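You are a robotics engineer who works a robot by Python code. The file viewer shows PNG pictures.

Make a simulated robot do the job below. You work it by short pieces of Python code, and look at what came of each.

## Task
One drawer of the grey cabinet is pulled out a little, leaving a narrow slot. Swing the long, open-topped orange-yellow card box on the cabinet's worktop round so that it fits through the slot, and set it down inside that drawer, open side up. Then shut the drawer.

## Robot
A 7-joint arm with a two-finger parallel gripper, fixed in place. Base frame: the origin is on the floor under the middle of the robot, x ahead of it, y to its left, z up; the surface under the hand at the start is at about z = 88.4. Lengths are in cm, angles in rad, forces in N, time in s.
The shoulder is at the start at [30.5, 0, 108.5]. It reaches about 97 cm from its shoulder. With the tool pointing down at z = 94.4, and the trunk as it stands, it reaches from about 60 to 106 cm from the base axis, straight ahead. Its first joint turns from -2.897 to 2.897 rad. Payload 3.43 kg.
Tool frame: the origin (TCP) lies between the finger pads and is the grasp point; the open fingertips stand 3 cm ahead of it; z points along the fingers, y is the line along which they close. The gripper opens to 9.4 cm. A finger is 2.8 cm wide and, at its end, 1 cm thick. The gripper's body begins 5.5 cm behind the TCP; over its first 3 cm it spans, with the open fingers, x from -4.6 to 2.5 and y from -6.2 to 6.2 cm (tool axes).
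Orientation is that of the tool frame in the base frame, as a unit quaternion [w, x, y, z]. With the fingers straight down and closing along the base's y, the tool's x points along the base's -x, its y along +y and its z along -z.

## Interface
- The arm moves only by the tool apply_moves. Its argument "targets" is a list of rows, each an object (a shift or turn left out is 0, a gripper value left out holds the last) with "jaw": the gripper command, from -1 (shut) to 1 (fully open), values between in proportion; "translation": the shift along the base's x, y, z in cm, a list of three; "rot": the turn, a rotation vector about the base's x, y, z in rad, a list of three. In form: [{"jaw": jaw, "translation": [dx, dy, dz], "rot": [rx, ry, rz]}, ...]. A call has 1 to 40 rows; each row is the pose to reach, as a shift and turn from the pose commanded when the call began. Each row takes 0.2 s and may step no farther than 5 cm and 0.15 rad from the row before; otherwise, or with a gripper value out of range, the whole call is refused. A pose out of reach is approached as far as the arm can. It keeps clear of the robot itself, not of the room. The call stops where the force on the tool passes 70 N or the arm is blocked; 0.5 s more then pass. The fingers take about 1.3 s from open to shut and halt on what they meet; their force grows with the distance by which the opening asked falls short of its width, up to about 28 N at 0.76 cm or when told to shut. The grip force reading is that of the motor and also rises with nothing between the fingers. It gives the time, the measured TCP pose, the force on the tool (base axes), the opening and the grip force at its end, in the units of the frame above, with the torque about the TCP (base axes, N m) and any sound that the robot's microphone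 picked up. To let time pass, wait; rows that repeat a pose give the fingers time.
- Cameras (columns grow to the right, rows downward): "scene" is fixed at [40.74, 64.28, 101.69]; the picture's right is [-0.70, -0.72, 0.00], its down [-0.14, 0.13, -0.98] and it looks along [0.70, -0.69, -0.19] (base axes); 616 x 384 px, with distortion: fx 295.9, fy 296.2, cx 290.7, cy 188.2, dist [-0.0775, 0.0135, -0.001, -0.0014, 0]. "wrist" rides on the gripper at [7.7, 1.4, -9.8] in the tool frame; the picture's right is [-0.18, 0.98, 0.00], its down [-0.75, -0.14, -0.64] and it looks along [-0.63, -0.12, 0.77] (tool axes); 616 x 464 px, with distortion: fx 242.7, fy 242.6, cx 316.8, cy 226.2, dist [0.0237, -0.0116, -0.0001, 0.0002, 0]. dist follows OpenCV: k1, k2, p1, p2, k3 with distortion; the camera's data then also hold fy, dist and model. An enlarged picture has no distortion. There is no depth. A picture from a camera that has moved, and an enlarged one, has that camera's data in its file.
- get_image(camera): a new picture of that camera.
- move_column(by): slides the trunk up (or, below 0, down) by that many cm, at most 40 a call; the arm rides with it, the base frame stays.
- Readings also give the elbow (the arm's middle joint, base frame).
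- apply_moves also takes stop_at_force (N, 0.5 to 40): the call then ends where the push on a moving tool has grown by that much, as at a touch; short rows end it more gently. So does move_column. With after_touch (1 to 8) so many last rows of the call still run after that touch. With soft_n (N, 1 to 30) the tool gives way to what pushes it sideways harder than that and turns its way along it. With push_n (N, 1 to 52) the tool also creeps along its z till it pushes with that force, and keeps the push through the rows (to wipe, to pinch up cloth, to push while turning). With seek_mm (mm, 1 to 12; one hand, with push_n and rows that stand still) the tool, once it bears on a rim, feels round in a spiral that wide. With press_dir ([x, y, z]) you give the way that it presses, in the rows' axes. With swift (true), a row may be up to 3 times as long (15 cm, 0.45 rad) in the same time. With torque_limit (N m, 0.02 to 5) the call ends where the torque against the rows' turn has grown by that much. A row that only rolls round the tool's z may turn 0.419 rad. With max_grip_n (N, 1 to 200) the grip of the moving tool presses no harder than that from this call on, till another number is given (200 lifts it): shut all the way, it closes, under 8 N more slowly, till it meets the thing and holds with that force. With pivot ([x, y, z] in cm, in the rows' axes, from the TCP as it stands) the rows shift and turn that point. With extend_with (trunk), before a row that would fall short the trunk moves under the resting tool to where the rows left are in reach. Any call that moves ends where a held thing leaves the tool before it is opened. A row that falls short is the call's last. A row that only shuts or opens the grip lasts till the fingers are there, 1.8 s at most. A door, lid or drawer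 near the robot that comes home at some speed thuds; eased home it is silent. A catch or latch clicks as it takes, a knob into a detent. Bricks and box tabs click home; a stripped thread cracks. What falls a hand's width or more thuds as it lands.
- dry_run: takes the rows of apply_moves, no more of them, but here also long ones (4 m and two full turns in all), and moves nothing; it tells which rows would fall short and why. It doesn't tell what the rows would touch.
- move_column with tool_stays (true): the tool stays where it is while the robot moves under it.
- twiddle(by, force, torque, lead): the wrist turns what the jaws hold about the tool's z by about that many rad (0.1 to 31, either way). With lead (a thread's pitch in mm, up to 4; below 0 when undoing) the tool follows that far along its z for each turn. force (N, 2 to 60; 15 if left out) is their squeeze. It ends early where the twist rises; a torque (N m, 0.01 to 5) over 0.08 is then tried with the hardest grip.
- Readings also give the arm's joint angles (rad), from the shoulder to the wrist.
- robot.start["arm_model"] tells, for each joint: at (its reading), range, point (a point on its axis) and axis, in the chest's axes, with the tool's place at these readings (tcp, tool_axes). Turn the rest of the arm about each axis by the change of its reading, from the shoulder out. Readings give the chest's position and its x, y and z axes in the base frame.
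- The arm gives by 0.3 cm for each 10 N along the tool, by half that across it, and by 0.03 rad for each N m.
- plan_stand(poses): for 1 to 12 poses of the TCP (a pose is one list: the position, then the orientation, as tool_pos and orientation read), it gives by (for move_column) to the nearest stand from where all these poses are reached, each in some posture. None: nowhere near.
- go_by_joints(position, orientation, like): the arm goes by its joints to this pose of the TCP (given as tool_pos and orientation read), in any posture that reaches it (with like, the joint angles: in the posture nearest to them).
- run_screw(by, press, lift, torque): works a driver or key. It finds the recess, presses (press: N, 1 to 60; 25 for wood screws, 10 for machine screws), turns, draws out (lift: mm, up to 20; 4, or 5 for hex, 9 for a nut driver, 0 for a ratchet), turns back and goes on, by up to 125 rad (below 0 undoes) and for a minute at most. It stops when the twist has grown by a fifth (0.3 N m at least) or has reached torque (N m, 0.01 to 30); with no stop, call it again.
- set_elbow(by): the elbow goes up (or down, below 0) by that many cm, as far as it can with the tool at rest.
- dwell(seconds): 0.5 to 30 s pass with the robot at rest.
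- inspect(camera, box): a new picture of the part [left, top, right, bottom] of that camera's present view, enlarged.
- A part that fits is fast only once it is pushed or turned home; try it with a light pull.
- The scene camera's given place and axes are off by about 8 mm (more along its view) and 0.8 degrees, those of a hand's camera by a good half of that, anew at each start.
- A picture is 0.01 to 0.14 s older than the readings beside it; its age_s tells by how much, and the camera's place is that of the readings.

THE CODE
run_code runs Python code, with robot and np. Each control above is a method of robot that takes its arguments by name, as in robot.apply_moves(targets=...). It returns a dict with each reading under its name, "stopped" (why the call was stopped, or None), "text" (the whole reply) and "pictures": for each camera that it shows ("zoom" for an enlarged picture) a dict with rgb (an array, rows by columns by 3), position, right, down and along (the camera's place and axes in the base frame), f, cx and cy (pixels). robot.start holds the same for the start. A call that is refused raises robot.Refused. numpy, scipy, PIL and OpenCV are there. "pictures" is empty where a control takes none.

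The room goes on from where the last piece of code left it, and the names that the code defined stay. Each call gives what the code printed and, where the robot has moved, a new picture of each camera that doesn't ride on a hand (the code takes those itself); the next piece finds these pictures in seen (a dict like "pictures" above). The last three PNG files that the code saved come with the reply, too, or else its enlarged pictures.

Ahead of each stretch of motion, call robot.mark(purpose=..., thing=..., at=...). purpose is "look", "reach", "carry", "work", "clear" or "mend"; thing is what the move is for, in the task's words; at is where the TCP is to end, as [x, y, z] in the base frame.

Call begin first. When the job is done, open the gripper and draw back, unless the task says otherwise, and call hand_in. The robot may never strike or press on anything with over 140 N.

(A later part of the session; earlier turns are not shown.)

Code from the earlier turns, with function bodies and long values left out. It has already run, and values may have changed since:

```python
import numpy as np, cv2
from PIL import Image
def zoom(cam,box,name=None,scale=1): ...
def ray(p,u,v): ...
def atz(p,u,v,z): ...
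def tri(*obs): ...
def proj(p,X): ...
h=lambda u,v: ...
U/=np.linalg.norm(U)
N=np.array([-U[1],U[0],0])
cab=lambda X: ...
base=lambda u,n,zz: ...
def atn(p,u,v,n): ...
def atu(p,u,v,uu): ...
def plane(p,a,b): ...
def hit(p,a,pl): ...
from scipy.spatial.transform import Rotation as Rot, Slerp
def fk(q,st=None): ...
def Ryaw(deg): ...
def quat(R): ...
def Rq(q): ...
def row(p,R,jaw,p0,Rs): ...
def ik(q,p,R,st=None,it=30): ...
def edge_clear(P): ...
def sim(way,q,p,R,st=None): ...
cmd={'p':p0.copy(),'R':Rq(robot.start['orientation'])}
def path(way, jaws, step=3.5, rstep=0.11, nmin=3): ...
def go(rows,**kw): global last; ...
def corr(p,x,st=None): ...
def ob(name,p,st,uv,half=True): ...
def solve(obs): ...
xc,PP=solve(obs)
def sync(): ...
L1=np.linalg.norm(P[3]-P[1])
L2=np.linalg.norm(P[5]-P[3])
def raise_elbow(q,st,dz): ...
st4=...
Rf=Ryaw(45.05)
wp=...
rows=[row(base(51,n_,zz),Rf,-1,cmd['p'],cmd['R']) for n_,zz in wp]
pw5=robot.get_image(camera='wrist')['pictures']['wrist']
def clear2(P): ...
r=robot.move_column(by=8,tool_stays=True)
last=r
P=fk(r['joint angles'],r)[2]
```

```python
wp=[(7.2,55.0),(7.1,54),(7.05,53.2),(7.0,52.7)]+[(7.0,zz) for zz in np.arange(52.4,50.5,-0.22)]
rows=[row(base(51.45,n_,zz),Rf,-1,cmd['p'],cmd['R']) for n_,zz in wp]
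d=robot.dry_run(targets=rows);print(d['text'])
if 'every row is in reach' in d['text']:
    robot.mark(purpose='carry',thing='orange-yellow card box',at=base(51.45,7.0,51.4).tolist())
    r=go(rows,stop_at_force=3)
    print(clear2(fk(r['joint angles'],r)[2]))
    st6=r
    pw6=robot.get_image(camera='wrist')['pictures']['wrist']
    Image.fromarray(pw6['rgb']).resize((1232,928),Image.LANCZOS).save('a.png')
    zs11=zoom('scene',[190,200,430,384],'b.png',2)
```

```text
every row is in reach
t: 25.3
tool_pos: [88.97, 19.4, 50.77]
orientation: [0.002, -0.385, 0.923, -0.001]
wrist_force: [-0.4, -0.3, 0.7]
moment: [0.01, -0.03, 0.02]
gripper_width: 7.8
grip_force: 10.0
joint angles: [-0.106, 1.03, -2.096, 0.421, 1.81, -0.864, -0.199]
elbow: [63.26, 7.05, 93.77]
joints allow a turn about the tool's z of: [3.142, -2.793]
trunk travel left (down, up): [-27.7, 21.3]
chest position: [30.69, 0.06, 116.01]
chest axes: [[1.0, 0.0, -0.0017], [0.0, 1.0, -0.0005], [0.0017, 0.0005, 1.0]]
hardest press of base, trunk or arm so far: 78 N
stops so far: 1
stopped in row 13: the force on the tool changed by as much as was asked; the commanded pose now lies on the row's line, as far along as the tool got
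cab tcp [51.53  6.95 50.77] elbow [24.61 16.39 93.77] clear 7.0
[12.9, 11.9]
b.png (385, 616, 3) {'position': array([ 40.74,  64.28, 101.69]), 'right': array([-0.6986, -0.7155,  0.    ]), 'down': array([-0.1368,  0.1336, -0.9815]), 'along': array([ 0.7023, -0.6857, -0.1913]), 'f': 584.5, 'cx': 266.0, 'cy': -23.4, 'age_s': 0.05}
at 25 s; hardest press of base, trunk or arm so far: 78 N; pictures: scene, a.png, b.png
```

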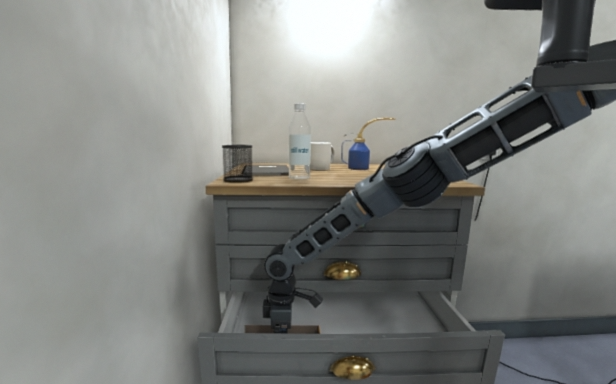

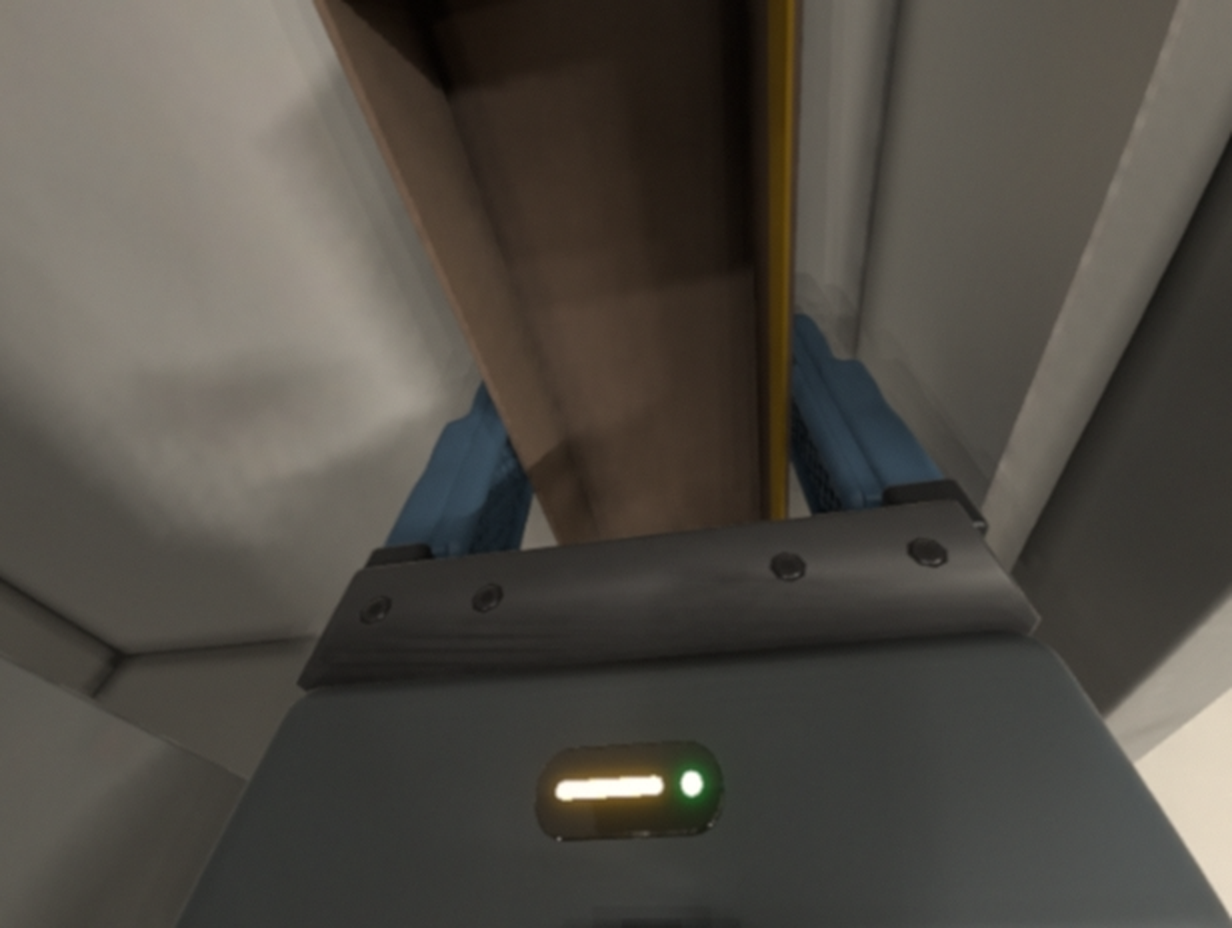

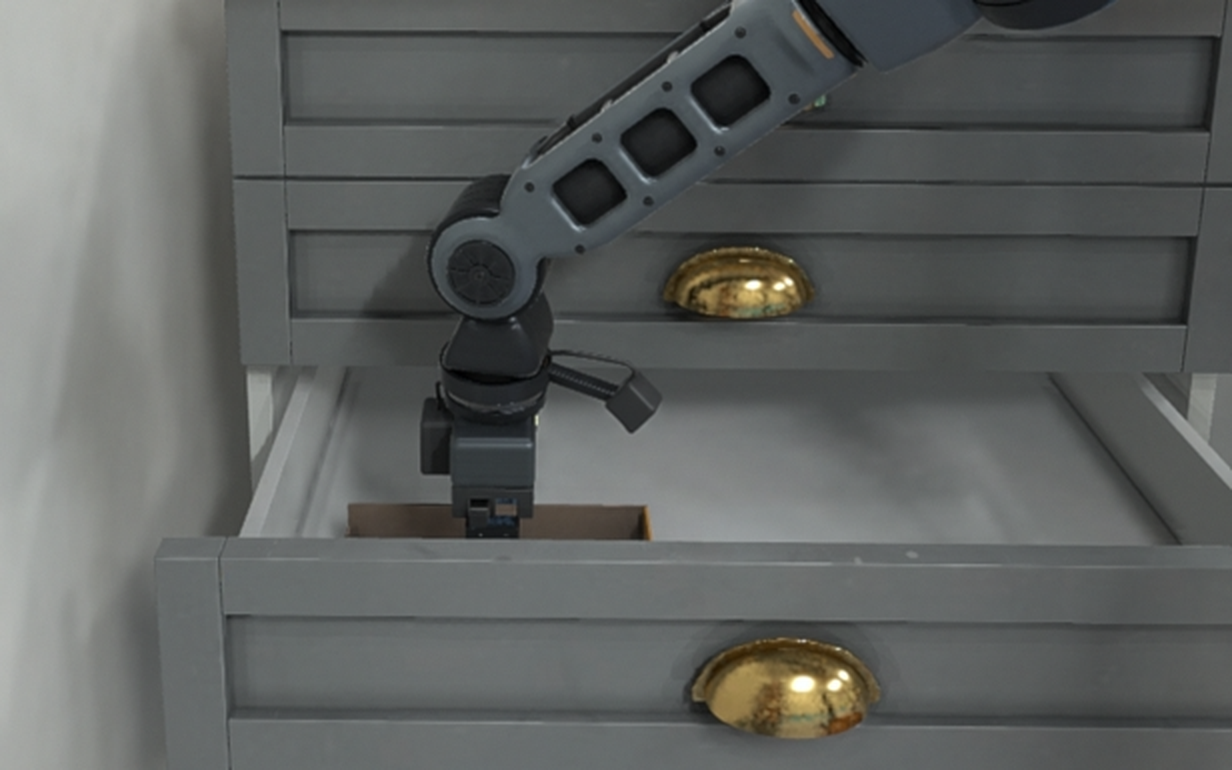

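```python
q6=corr(pw6,xc[6:12],st6)
print('floor line',[cab(atn(q6,*h(*a),13.55)) for a in [(890,40),(857,345)]],[cab(atz(q6,*h(*a),47.0)) for a in [(890,40),(857,345)]])
print('wall top',[cab(atz(q6,*h(*a),54.8)) for a in [(1175,0),(985,505)]])
sync()
robot.mark(purpose='clear',thing='orange-yellow card box',at=base(51.5,8,62).tolist())
r=go([{'jaw':0.9,'translation':[0,0,0],'rot':[0,0,0]}])
sync()
def Rtilt(deg): return Rot.from_rotvec(-U*np.radians(deg)).as_matrix()@Rf
print('tool z',Rtilt(55)[:,2]@U,Rtilt(55)[:,2]@N,Rtilt(55)[2,2])
way=[(base(51.5,6.95,54.8),Rtilt(0)),(base(51.3,7.4,59),Rtilt(6)),(base(50.5,10,63.5),Rtilt(17)),(base(48.5,16.5,64.5),Rtilt(35)),(base(46.5,21.5,60.5),Rtilt(50)),(base(46,21.8,56.4),Rtilt(55))]
jaws=[0.9,0.9,0.75,0.0,-0.8,-1,-1]
rows=path(way,jaws,step=3.0,rstep=0.10)
q=np.array(last['joint angles']);prev=np.zeros(6)
for rw in rows:
    p=cmd['p']+rw['translation'];R=Rot.from_rotvec(rw['rot']).as_matrix()@cmd['R']
    q=ik(q,p,R,last);P=fk(q,last)[2];cur=np.r_[rw['translation'],rw['rot']]
    hw=(rw['jaw']+1)*2.35
    print(cab(p),round(rw['jaw'],2),'outer tip(open)',cab(p+R@[0,5.5,3])[1:],'tip',cab(p+R@[0,hw+1,3])[1:],'inner',cab(p+R@[0,-hw-1,3])[1:],'body',cab(p+R@[0,6.2,-5.5])[1:],'el',cab(P[3]),clear2(P),np.linalg.norm((cur-prev)[:3]).round(1),np.linalg.norm((cur-prev)[3:]).round(3));prev=cur
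print(q.round(2))
for n_ in(15,8,1):
    q=ik(q,base(46,n_,56.4),Rtilt(55),last);P=fk(q,last)[2];print(n_,q.round(2),cab(P[3]),clear2(P))
print(robot.dry_run(targets=rows+[row(base(46,n_,56.4),Rtilt(55),-1,cmd['p'],cmd['R']) for n_ in(15,8,0.5)])['text'])
```

```text
floor line [array([44.34, 13.55, 46.45]), array([51.75, 13.55, 46.82])] [array([44.31, 13.34, 47.  ]), array([51.65, 13.48, 47.  ])]
wall top [array([43.9 , 12.91, 54.8 ]), array([50.56, 12.98, 54.8 ])]
t: 26.0
tool_pos: [88.94, 19.42, 50.75]
orientation: [0.001, -0.385, 0.923, 0.0]
wrist_force: [-0.4, -0.9, 0.1]
mean force: [-0.3, 0.22, 0.71]
moment: [-0.01, -0.04, 0.0]
gripper_width: 8.97
grip_force: 0.1
joint angles: [-0.108, 1.028, -2.094, 0.419, 1.81, -0.866, -0.201]
elbow: [63.32, 6.8, 93.82]
joints allow a turn about the tool's z of: [3.142, -2.793]
trunk travel left (down, up): [-27.7, 21.3]
chest position: [30.7, 0.06, 116.01]
chest axes: [[1.0, 0.0, -0.0017], [0.0, 1.0, -0.0005], [0.0017, 0.0005, 1.0]]
hardest press of base, trunk or arm so far: 78 N
stops so far: 1
cab tcp [51.52  6.98 50.75] elbow [24.48 16.17 93.82] clear 7.1
tool z -5.923995472926782e-17 -0.8191520442889915 -0.573576436351046
[51.51  6.96 51.68] 0.9 outer tip(open) [12.46 48.68] tip [12.43 48.68] inner [ 1.5  48.68] body [13.17 57.18] el [24.57 14.81 94.66] [12.0, 11.0] 0.9 0.002
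[51.5   6.95 53.93] 0.9 outer tip(open) [12.45 50.93] tip [12.42 50.93] inner [ 1.49 50.93] body [13.15 59.43] el [24.04 11.8  97.1 ] [10.1, 9.1] 2.2 0.003
[51.44  7.08 56.88] 0.83 outer tip(open) [12.47 53.69] tip [12.26 53.7 ] inner [ 1.68 54.07] body [13.47 62.16] el [ 23.88   9.25 100.38] [9.5, 8.3] 3.0 0.035
[51.24  7.56 59.66] 0.66 outer tip(open) [12.64 55.99] tip [12.04 56.07] inner [ 2.33 57.3 ] body [14.4  64.34] el [ 24.61   8.06 104.04] [11.2, 9.4] 2.8 0.091
[50.85  8.82 62.38] 0.28 outer tip(open) [13.52 58.23] tip [12.06 58.57] inner [ 4.26 60.34] body [16.09 66.37] el [ 25.85   8.01 107.63] [14.2, 11.8] 3.0 0.097
[50.37 10.44 63.65] -0.07 outer tip(open) [14.7  59.06] tip [12.52 59.79] inner [ 6.46 61.82] body [18.06 66.9 ] el [ 27.37   9.2  109.6 ] [16.7, 14.8] 2.1 0.1
[49.8  12.36 64.11] -0.31 outer tip(open) [16.16 59.13] tip [13.53 60.31] inner [ 8.75 62.44] body [20.27 66.61] el [ 28.94  11.01 110.43] [18.9, 17.7] 2.1 0.097
[49.16 14.5  64.4 ] -0.56 outer tip(open) [17.8  59.08] tip [14.79 60.79] inner [11.25 62.8 ] body [22.61 66.12] el [ 30.46  13.18 110.7 ] [21.1, 20.5] 2.3 0.097
[48.48 16.56 64.5 ] -0.8 outer tip(open) [19.33 58.88] tip [16.03 61.2 ] inner [13.63 62.89] body [24.79 65.42] el [ 31.82  15.58 110.42] [23.2, 23.1] 2.2 0.097
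[47.68 18.78 63.69] -0.88 outer tip(open) [20.96 57.81] tip [17.78 60.58] inner [15.84 62.27] body [27.07 63.76] el [ 32.68  18.01 108.54] [25.0, 25.0] 2.5 0.103
[46.89 20.81 61.88] -0.95 outer tip(open) [22.39 55.82] tip [19.38 59.01] inner [17.86 60.64] body [29.06 61.13] el [ 33.08  20.78 105.52] [26.2, 26.9] 2.8 0.1
[46.36 21.64 59.74] -1.0 outer tip(open) [22.73 53.57] tip [19.92 57.08] inner [18.67 58.65] body [29.81 58.33] el [ 33.07  23.41 102.75] [27.3, 28.7] 2.4 0.079
[46.08 21.83 57.46] -1.0 outer tip(open) [22.63 51.24] tip [19.98 54.89] inner [18.81 56.51] body [29.92 55.67] el [32.35 25.01 99.87] [27.5, 29.8] 2.3 0.047
[46.  21.8 56.4] -1.0 outer tip(open) [22.5  50.17] tip [19.92 53.86] inner [18.77 55.5 ] body [29.86 54.48] el [31.99 25.8  98.68] [27.8, 30.4] 1.1 0.016
[-0.48  1.21 -2.56  1.09  1.14 -1.42  1.26]
15 [-0.34  1.2  -2.56  1.1   1.03 -1.39  1.2 ] [30.38 20.91 98.64] [23.1, 24.8]
8 [-0.22  1.2  -2.55  1.06  0.93 -1.33  1.12] [28.3  16.84 98.4 ] [18.8, 19.7]
1 [-0.11  1.18 -2.54  0.97  0.86 -1.24  1.02] [26.16 13.93 97.87] [15.0, 15.3]
every row is in reach
at 26 s; hardest press of base, trunk or arm so far: 78 N; pictures: scene
```

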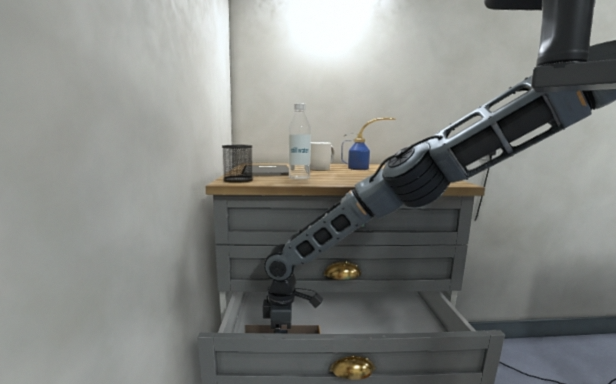

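```python
way=[(base(51.5,6.9,54.8),Rtilt(0)),(base(51.3,7.25,59.3),Rtilt(6)),(base(50.5,10,64.2),Rtilt(17)),(base(48.5,16.5,65.2),Rtilt(35)),(base(46.5,21.3,60.8),Rtilt(50)),(base(46,21.5,56.4),Rtilt(55))]
jaws=[0.9,0.9,0.6,-0.3,-1,-1,-1]
rows=path(way,jaws,step=3.0,rstep=0.10)
robot.mark(purpose='clear',thing='orange-yellow card box',at=base(46,21.5,56.4).tolist())
r=go(rows)
print(clear2(fk(r['joint angles'],r)[2]))
st7=r
pw7=robot.get_image(camera='wrist')['pictures']['wrist']
Image.fromarray(pw7['rgb']).resize((1232,928),Image.LANCZOS).save('a.png')
zs13=zoom('scene',[170,200,470,384],'b.png',2)
```

```text
t: 29.7
tool_pos: [74.6, 25.66, 56.45]
orientation: [0.177, -0.34, 0.817, -0.43]
wrist_force: [0.9, -0.1, -0.2]
moment: [0.06, -0.01, -0.01]
gripper_width: 3.03
grip_force: 0.0
joint angles: [-0.305, 1.073, -2.272, 1.107, 0.796, -1.614, 1.138]
elbow: [62.25, 13.32, 94.68]
joints allow a turn about the tool's z of: [2.443, -4.189]
trunk travel left (down, up): [-27.7, 21.3]
chest position: [30.68, 0.1, 115.96]
chest axes: [[1.0, 0.0, -0.0015], [0.0, 1.0, -0.0007], [0.0015, 0.0007, 1.0]]
hardest press of base, trunk or arm so far: 78 N
stops so far: 1
cab tcp [45.79 21.53 56.45] elbow [28.33 21.54 94.68] clear 22.4
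[22.4, 27.6]
b.png (385, 616, 3) {'position': array([ 40.74,  64.28, 101.69]), 'right': array([-0.6986, -0.7155,  0.    ]), 'down': array([-0.1368,  0.1336, -0.9815]), 'along': array([ 0.7023, -0.6857, -0.1913]), 'f': 573.2, 'cx': 244.3, 'cy': -21.5, 'age_s': 0.102}
at 30 s; hardest press of base, trunk or arm so far: 78 N; pictures: scene, a.png, b.png
```

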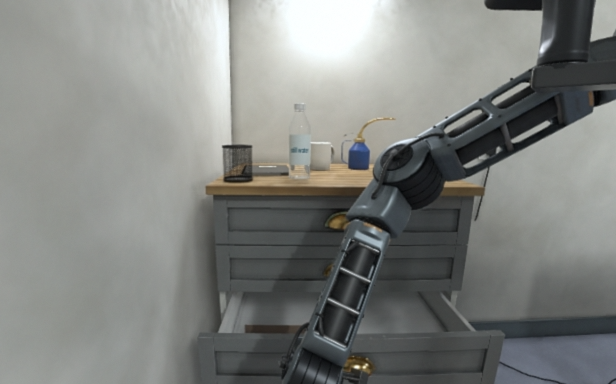

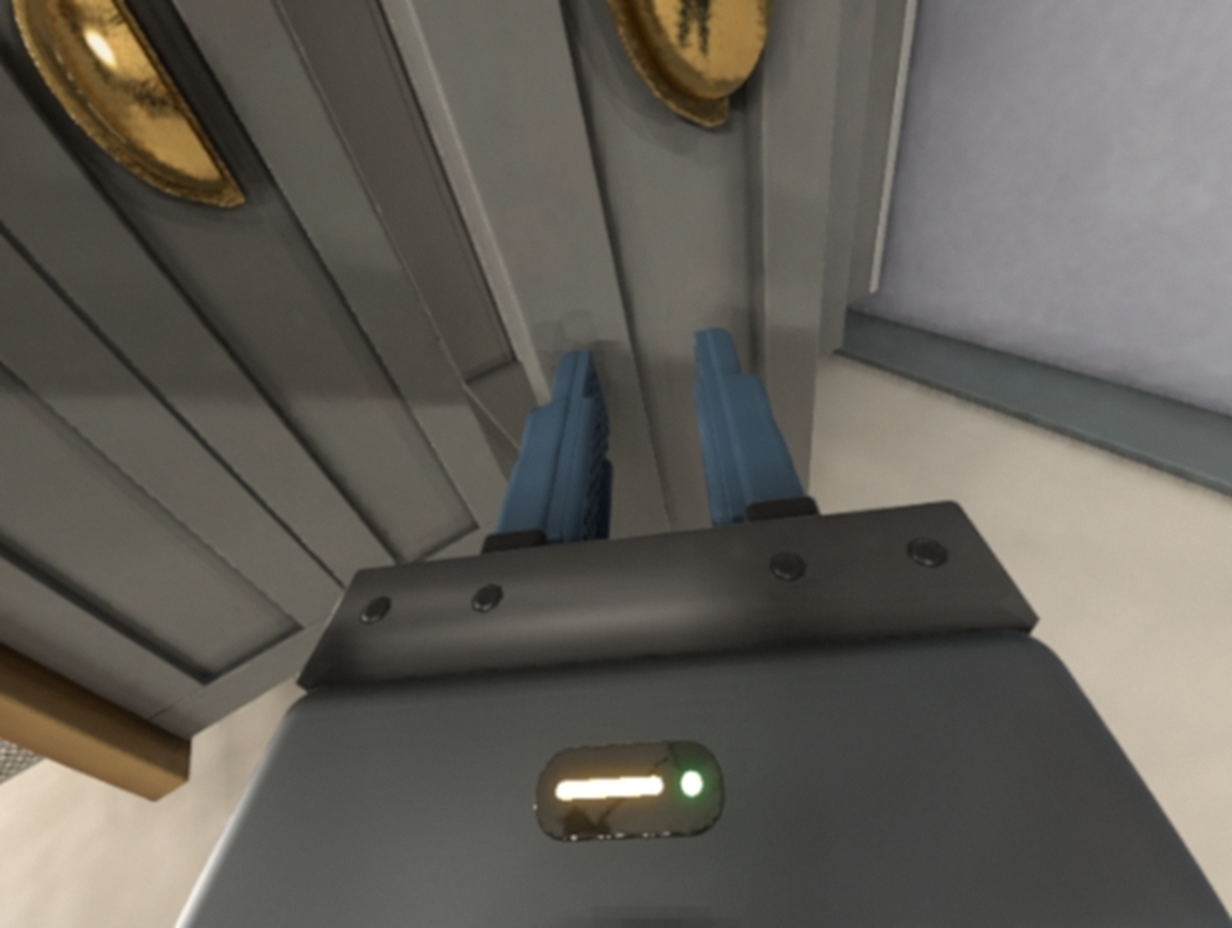

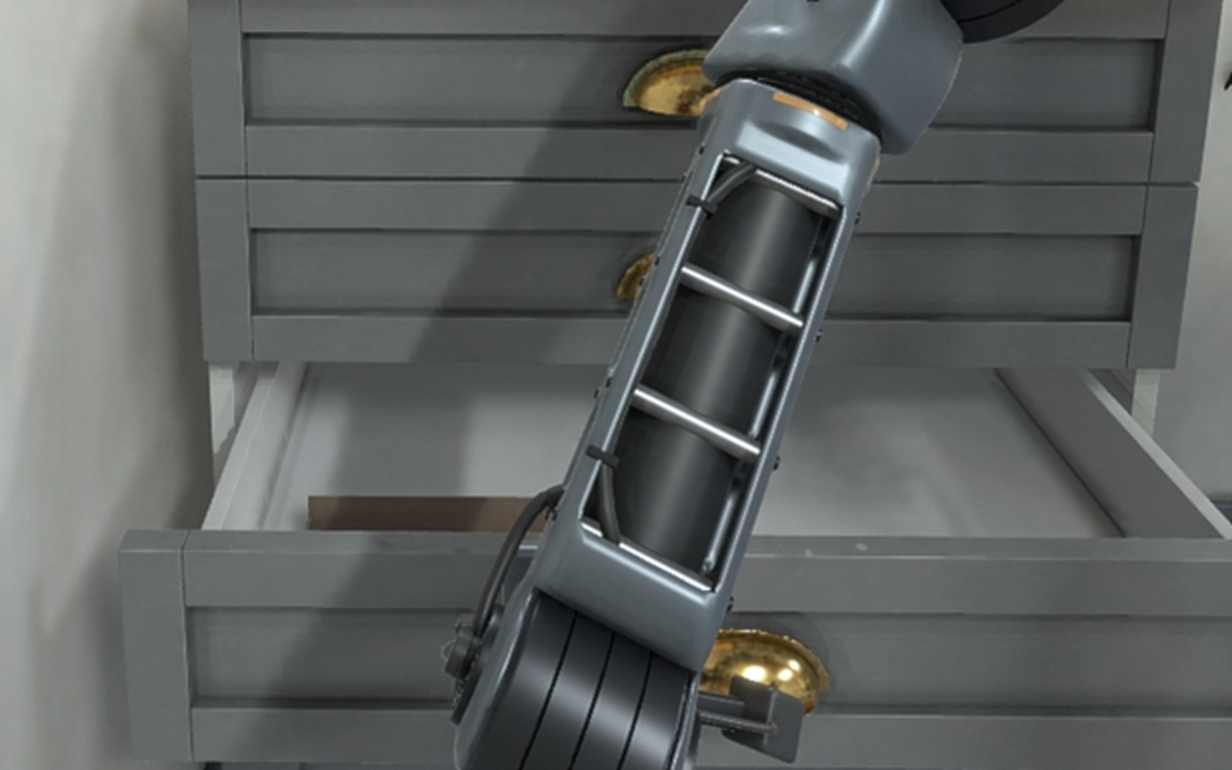

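```python
sync()
q7=corr(pw7,xc[6:12],st7)
print('rail top',[cab(atn(q7,*h(*a),16.4)) for a in [(415,0),(550,395)]],'rail bottom',[cab(atn(q7,*h(*a),16.4)) for a in [(560,0),(670,525)]])
print('2nd bottom',[cab(atn(q7,*h(*a),-2.1)) for a in [(285,0),(465,380)]])
print('box top left',cab(atn(corr(zs13,xc[:6]),*h(308,495),3.35)),cab(atn(corr(zs11,xc[:6]),*h(348,503),3.35)))
q=np.array(last['joint angles'])
for n_ in(18,12,6,1):
    q=ik(q,base(46,n_,56.2),Rtilt(55),last);P=fk(q,last)[2];print(n_,q.round(2),cab(P[3]),clear2(P))
# worst place of the elbow at the end of the push
S=np.array(last['chest position']);W=P[5];d=W-S;D=np.linalg.norm(d);d/=D;a=(L1**2-L2**2+D**2)/2/D;rr=np.sqrt(L1**2-a*a)
up=np.array([0,0,1.])-d*d[2];up/=np.linalg.norm(up);rt=np.cross(d,up)
for ang in range(0,181,20):
    E=S+a*d+rr*(np.cos(np.radians(ang))*up+np.sin(np.radians(ang))*rt);PPn=np.zeros((7,3));PPn[3]=E;PPn[5]=W;print(ang,cab(E),clear2(PPn))
zw11=zoom('wrist',[220,120,440,300],'a.png',1)
```

```text
rail top [array([36.23, 16.4 , 57.3 ]), array([46.08, 16.4 , 57.37])] rail bottom [array([36.64, 16.4 , 53.94]), array([55.5 , 16.4 , 53.84])]
2nd bottom [array([33.51, -2.1 , 57.34]), array([53.06, -2.1 , 57.33])]
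box top left [60.92  3.35 51.47] [60.91  3.35 51.38]
18 [-0.25  1.08 -2.3   1.1   0.78 -1.56  1.11] [27.65 19.69 94.92] [20.7, 25.1]
12 [-0.17  1.11 -2.35  1.08  0.75 -1.48  1.06] [26.53 16.7  95.64] [18.2, 21.1]
6 [-0.09  1.12 -2.38  1.03  0.73 -1.39  1.01] [25.33 14.35 96.11] [15.9, 17.4]
1 [-0.05  1.13 -2.41  0.96  0.72 -1.3   0.95] [24.35 12.93 96.23] [14.1, 14.7]
0 [ 32.2   22.47 100.81] [20.8, 20.1]
20 [ 30.08  18.03 100.18] [17.9, 17.9]
40 [27.11 14.5  98.35] [15.5, 15.7]
60 [23.65 12.3  95.56] [13.5, 14.3]
80 [20.11 11.71 92.13] [12.3, 14.1]
100 [16.93 12.79 88.48] [12.8, 15.3]
120 [14.48 15.41 85.05] [15.4, 17.6]
140 [13.06 19.26 82.26] [19.5, 20.6]
160 [12.85 23.86 80.43] [23.7, 23.7]
180 [13.86 28.68 79.8 ] [26.7, 25.0]
a.png (462, 616, 3) {'position': array([62.92, 26.43, 60.91]), 'right': array([-0.2682,  0.5235, -0.8087]), 'down': array([0.2191, 0.8506, 0.478 ]), 'along': array([ 0.9381, -0.0489, -0.3429]), 'f': 624.6, 'cx': 274.3, 'cy': 272.3, 'age_s': 0.041}
at 31 s; hardest press of base, trunk or arm so far: 78 N; pictures: a.png
```

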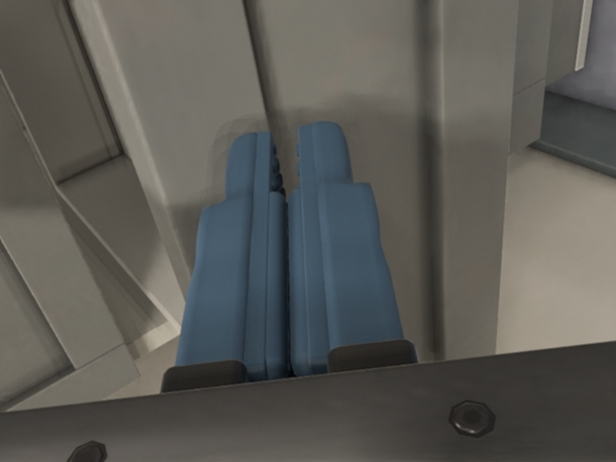

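```python
Rp=Rtilt(55)
ns=[21.0,20.4,19.9,19.4,18.8,18.0,17.0,15.8,14.5,13.2,11.9,10.6,9.3,8.0,6.8,5.7,4.8,4.1,3.5,3.1]
rows=[row(base(45.8,n_,56.35),Rp,-1,cmd['p'],cmd['R']) for n_ in ns]
robot.mark(purpose='work',thing='drawer',at=base(45.8,1.0,56.35).tolist())
r=go(rows)
print(clear2(fk(r['joint angles'],r)[2]))
st8=r
pw8=robot.get_image(camera='wrist')['pictures']['wrist']
Image.fromarray(pw8['rgb']).resize((1232,928),Image.LANCZOS).save('a.png')
zs14=zoom('scene',[190,220,490,384],'b.png',2)
```

```text
t: 35.2
tool_pos: [87.7, 12.78, 56.29]
orientation: [0.175, -0.341, 0.82, -0.425]
wrist_force: [-0.5, 3.6, 0.0]
moment: [0.03, 0.03, 0.03]
gripper_width: 0.0
grip_force: 11.8
joint angles: [0.023, 1.054, -2.22, 1.014, 0.541, -1.421, 0.878]
elbow: [64.48, 2.45, 94.48]
joints allow a turn about the tool's z of: [2.618, -4.014]
trunk travel left (down, up): [-27.7, 21.3]
chest position: [30.54, 0.0, 116.05]
chest axes: [[1.0, 0.0, -0.0016], [0.0, 1.0, -0.0005], [0.0016, 0.0005, 1.0]]
hardest press of base, trunk or arm so far: 78 N
stops so far: 1
cab tcp [45.95  3.16 56.29] elbow [22.22 12.27 94.48] clear 13.5
[13.5, 15.1]
b.png (385, 616, 3) {'position': array([ 40.74,  64.28, 101.69]), 'right': array([-0.6986, -0.7155,  0.    ]), 'down': array([-0.1368,  0.1336, -0.9815]), 'along': array([ 0.7023, -0.6857, -0.1913]), 'f': 570.8, 'cx': 202.1, 'cy': -41.3, 'age_s': 0.078}
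at 35 s; hardest press of base, trunk or arm so far: 78 N; pictures: scene, a.png, b.png
```

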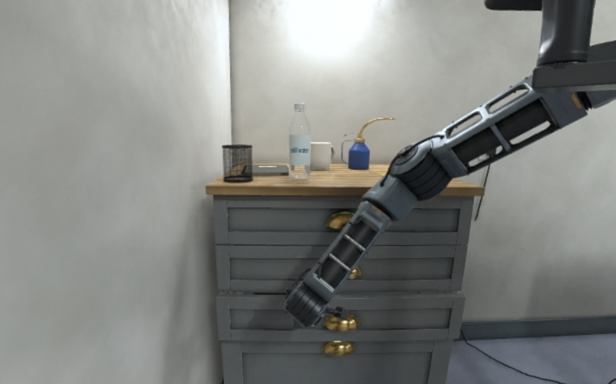

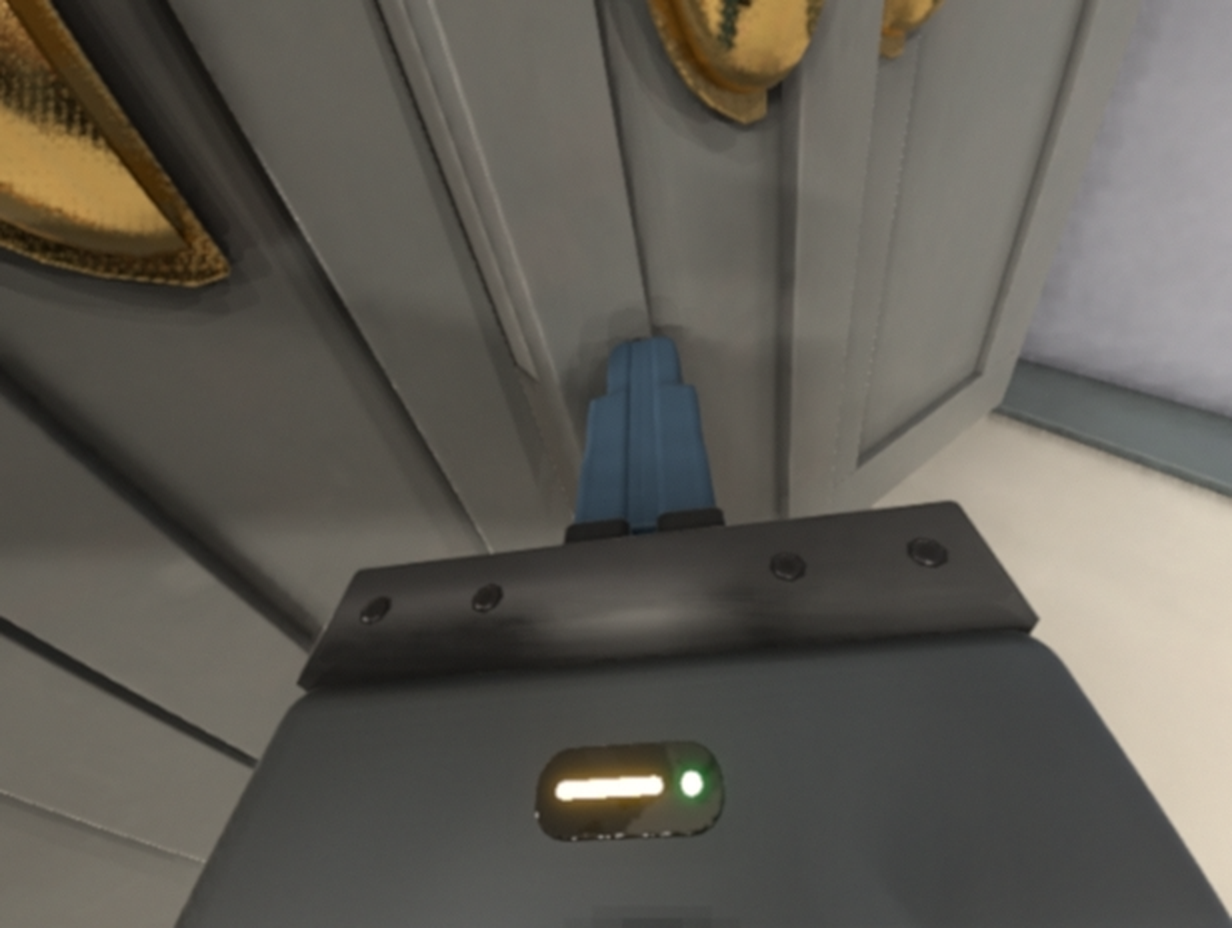

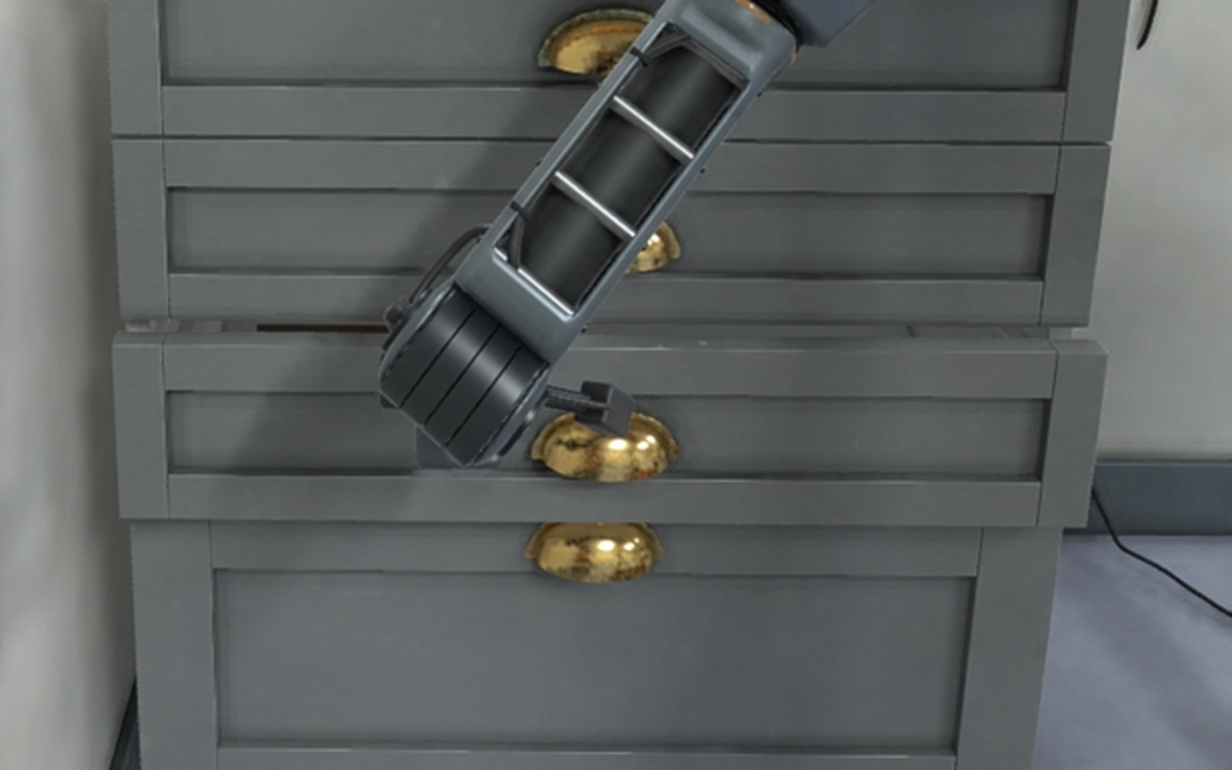

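```python
sync()
ns=[2.8,2.4,2.0,1.7,1.45]+list(np.arange(1.25,-0.2,-0.17))
rows=[row(base(45.95,n_,56.3),cmd['R'],-1,cmd['p'],cmd['R']) for n_ in ns]
r=go(rows,stop_at_force=10)
st9=r
pw9=robot.get_image(camera='wrist')['pictures']['wrist']
Image.fromarray(pw9['rgb']).resize((1232,928),Image.LANCZOS).save('a.png')
zs15=zoom('scene',[190,220,490,384],'b.png',2)
zs16=zoom('scene',[420,260,500,350],'c.png',2)
```

```text
t: 38.4
tool_pos: [89.43, 10.89, 56.39]
orientation: [0.175, -0.341, 0.82, -0.425]
wrist_force: [-1.6, 2.0, 0.2]
moment: [0.04, 0.02, 0.03]
gripper_width: 0.0
grip_force: 11.5
joint angles: [0.068, 1.03, -2.164, 0.977, 0.471, -1.396, 0.813]
elbow: [63.88, 0.91, 93.68]
joints allow a turn about the tool's z of: [2.618, -4.014]
trunk travel left (down, up): [-27.7, 21.3]
chest position: [30.54, -0.01, 116.06]
chest axes: [[1.0, -0.0001, -0.0016], [0.0001, 1.0, -0.0004], [0.0016, 0.0004, 1.0]]
heard: click
hardest press of base, trunk or arm so far: 78 N
stops so far: 1
stopped in row 13: the force on the tool changed by as much as was asked; the commanded pose now lies on the row's line, as far along as the tool got
cab tcp [45.83  0.6  56.39] elbow [20.71 11.61 93.68] clear 12.5
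b.png (385, 616, 3) {'position': array([ 40.74,  64.28, 101.69]), 'right': array([-0.6986, -0.7155,  0.    ]), 'down': array([-0.1368,  0.1336, -0.9815]), 'along': array([ 0.7023, -0.6857, -0.1913]), 'f': 570.8, 'cx': 202.1, 'cy': -41.3, 'age_s': 0.06}
c.png (385, 616, 3) {'position': array([ 40.74,  64.28, 101.69]), 'right': array([-0.6986, -0.7155,  0.    ]), 'down': array([-0.1368,  0.1336, -0.9815]), 'along': array([ 0.7023, -0.6857, -0.1913]), 'f': 1145.3, 'cx': -381.0, 'cy': -284.0, 'age_s': 0.06}
at 38 s; hardest press of base, trunk or arm so far: 78 N; pictures: scene, a.png, b.png, c.png
```

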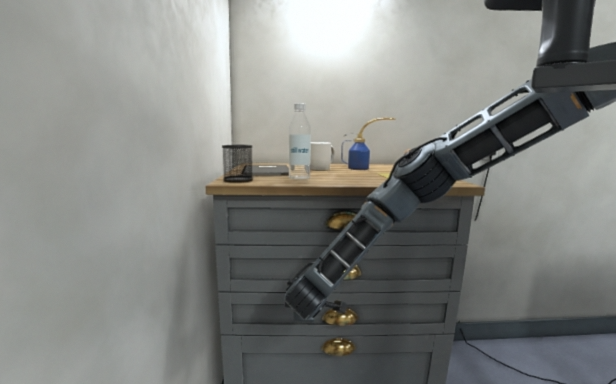

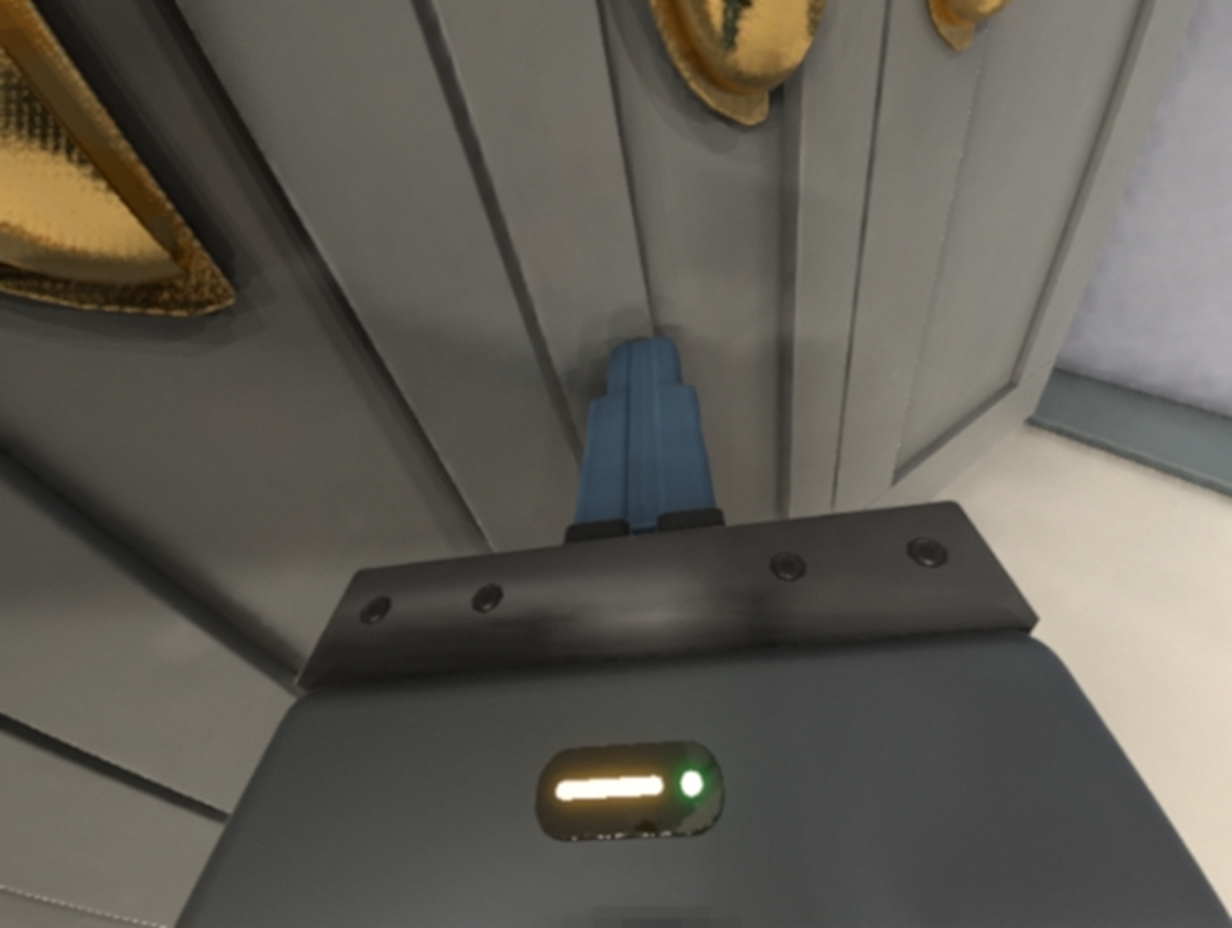

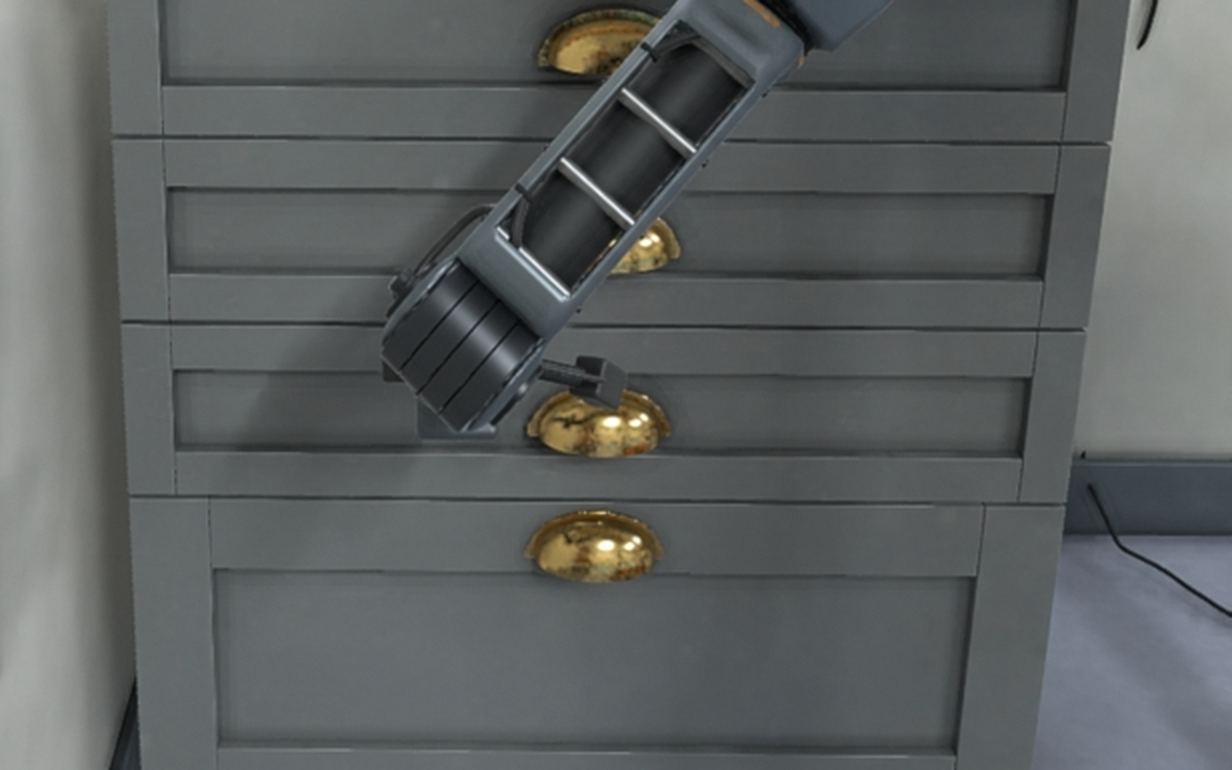

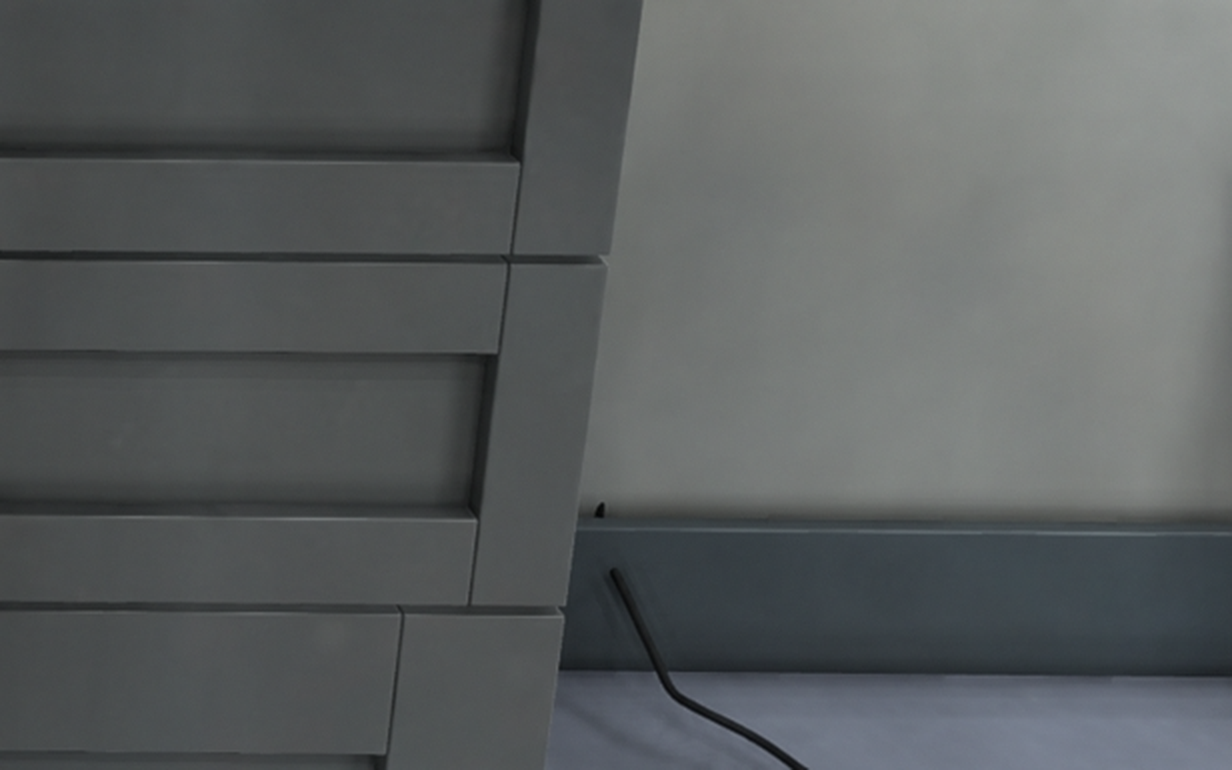

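```python
sync()
end=base(44,17,64)
rows=path([(base(45.6,6,57.8),cmd['R']),(end,cmd['R'])],[-1,-1,1],step=3.0)
for rw in rows:
    if rw['jaw']>-0.95: rw['jaw']=1.0
robot.mark(purpose='clear',thing='drawer',at=end.tolist())
r=go(rows,max_grip_n=200)
pw10=robot.get_image(camera='wrist')['pictures']['wrist']
Image.fromarray(pw10['rgb']).save('a.png')
zf=zoom('scene',[190,90,510,290],'b.png',2)
zf2=zoom('scene',[190,220,490,384],'c.png',2)
```

```text
t: 40.6
tool_pos: [76.68, 21.23, 63.99]
orientation: [0.175, -0.34, 0.821, -0.423]
wrist_force: [0.7, 0.2, 0.1]
moment: [0.03, -0.02, 0.02]
gripper_width: 9.39
grip_force: 0.0
joint angles: [0.023, 1.07, -2.089, 1.445, 0.517, -1.848, 0.981]
elbow: [65.08, 2.68, 95.1]
joints allow a turn about the tool's z of: [2.793, -4.189]
trunk travel left (down, up): [-27.7, 21.3]
chest position: [30.71, 0.04, 116.04]
chest axes: [[1.0, 0.0, -0.0016], [0.0, 1.0, -0.0005], [0.0016, 0.0005, 1.0]]
hardest press of base, trunk or arm so far: 78 N
stops so far: 1
cab tcp [44.13 16.93 63.99] elbow [22.81 12.01 95.1 ] clear 13.8
b.png (385, 616, 3) {'position': array([ 40.74,  64.28, 101.69]), 'right': array([-0.6986, -0.7155,  0.    ]), 'down': array([-0.1368,  0.1336, -0.9815]), 'along': array([ 0.7023, -0.6857, -0.1913]), 'f': 540.5, 'cx': 189.6, 'cy': 188.3, 'age_s': 0.05}
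c.png (385, 616, 3) {'position': array([ 40.74,  64.28, 101.69]), 'right': array([-0.6986, -0.7155,  0.    ]), 'down': array([-0.1368,  0.1336, -0.9815]), 'along': array([ 0.7023, -0.6857, -0.1913]), 'f': 570.8, 'cx': 202.1, 'cy': -41.3, 'age_s': 0.05}
at 41 s; hardest press of base, trunk or arm so far: 78 N; pictures: scene, a.png, b.png, c.png
```

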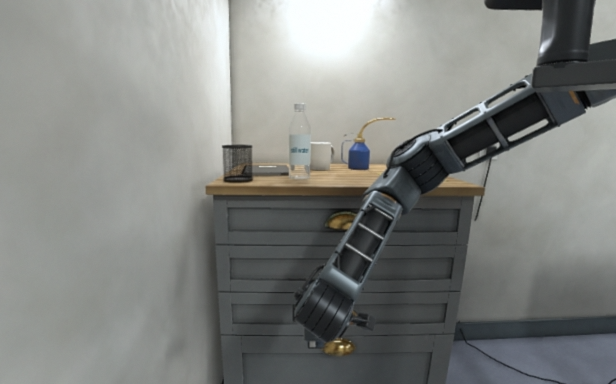

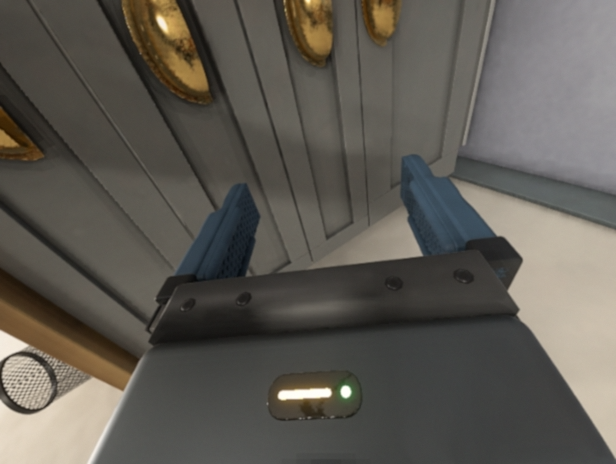

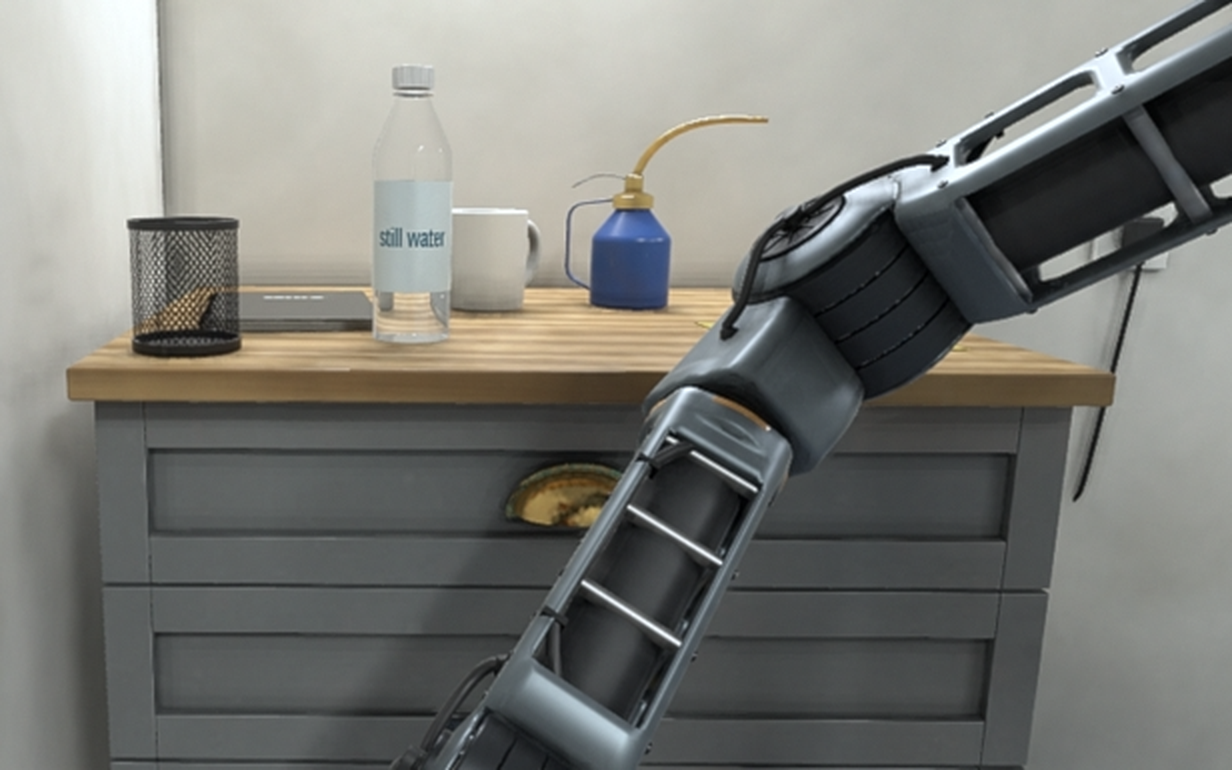

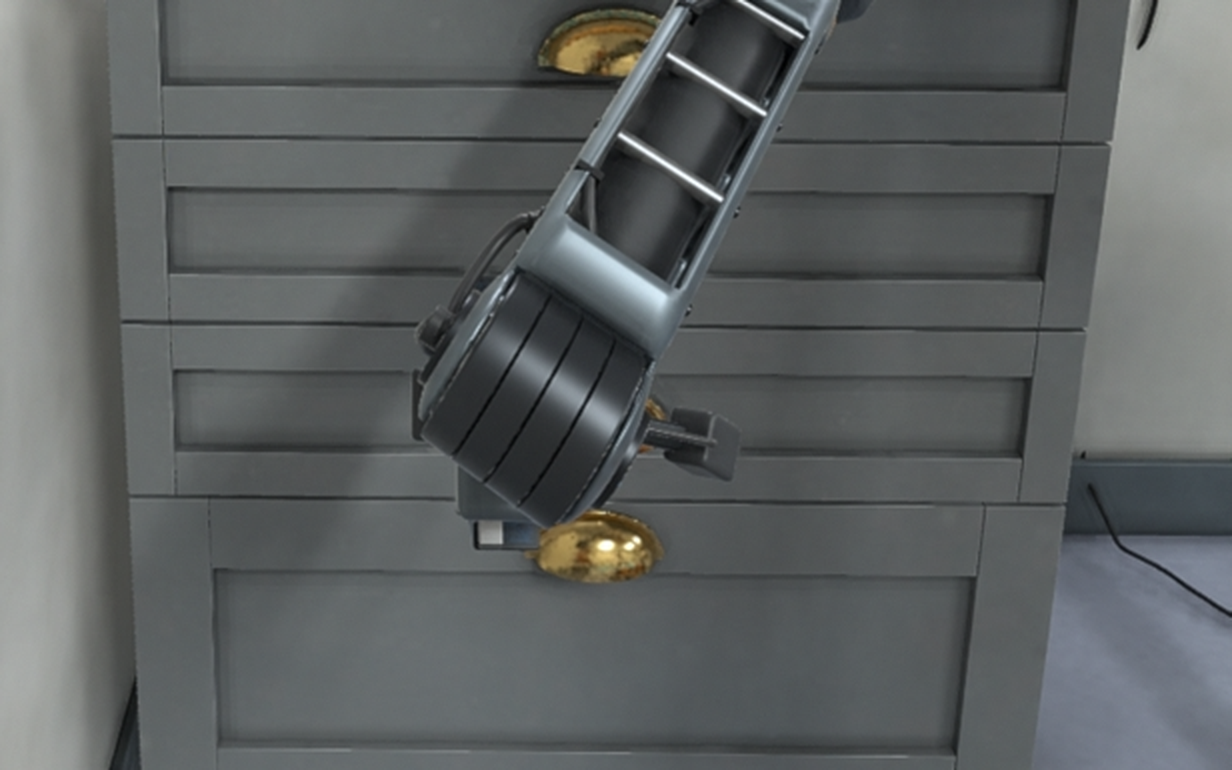

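Request:
hand_in()

```text
Handed in.
```

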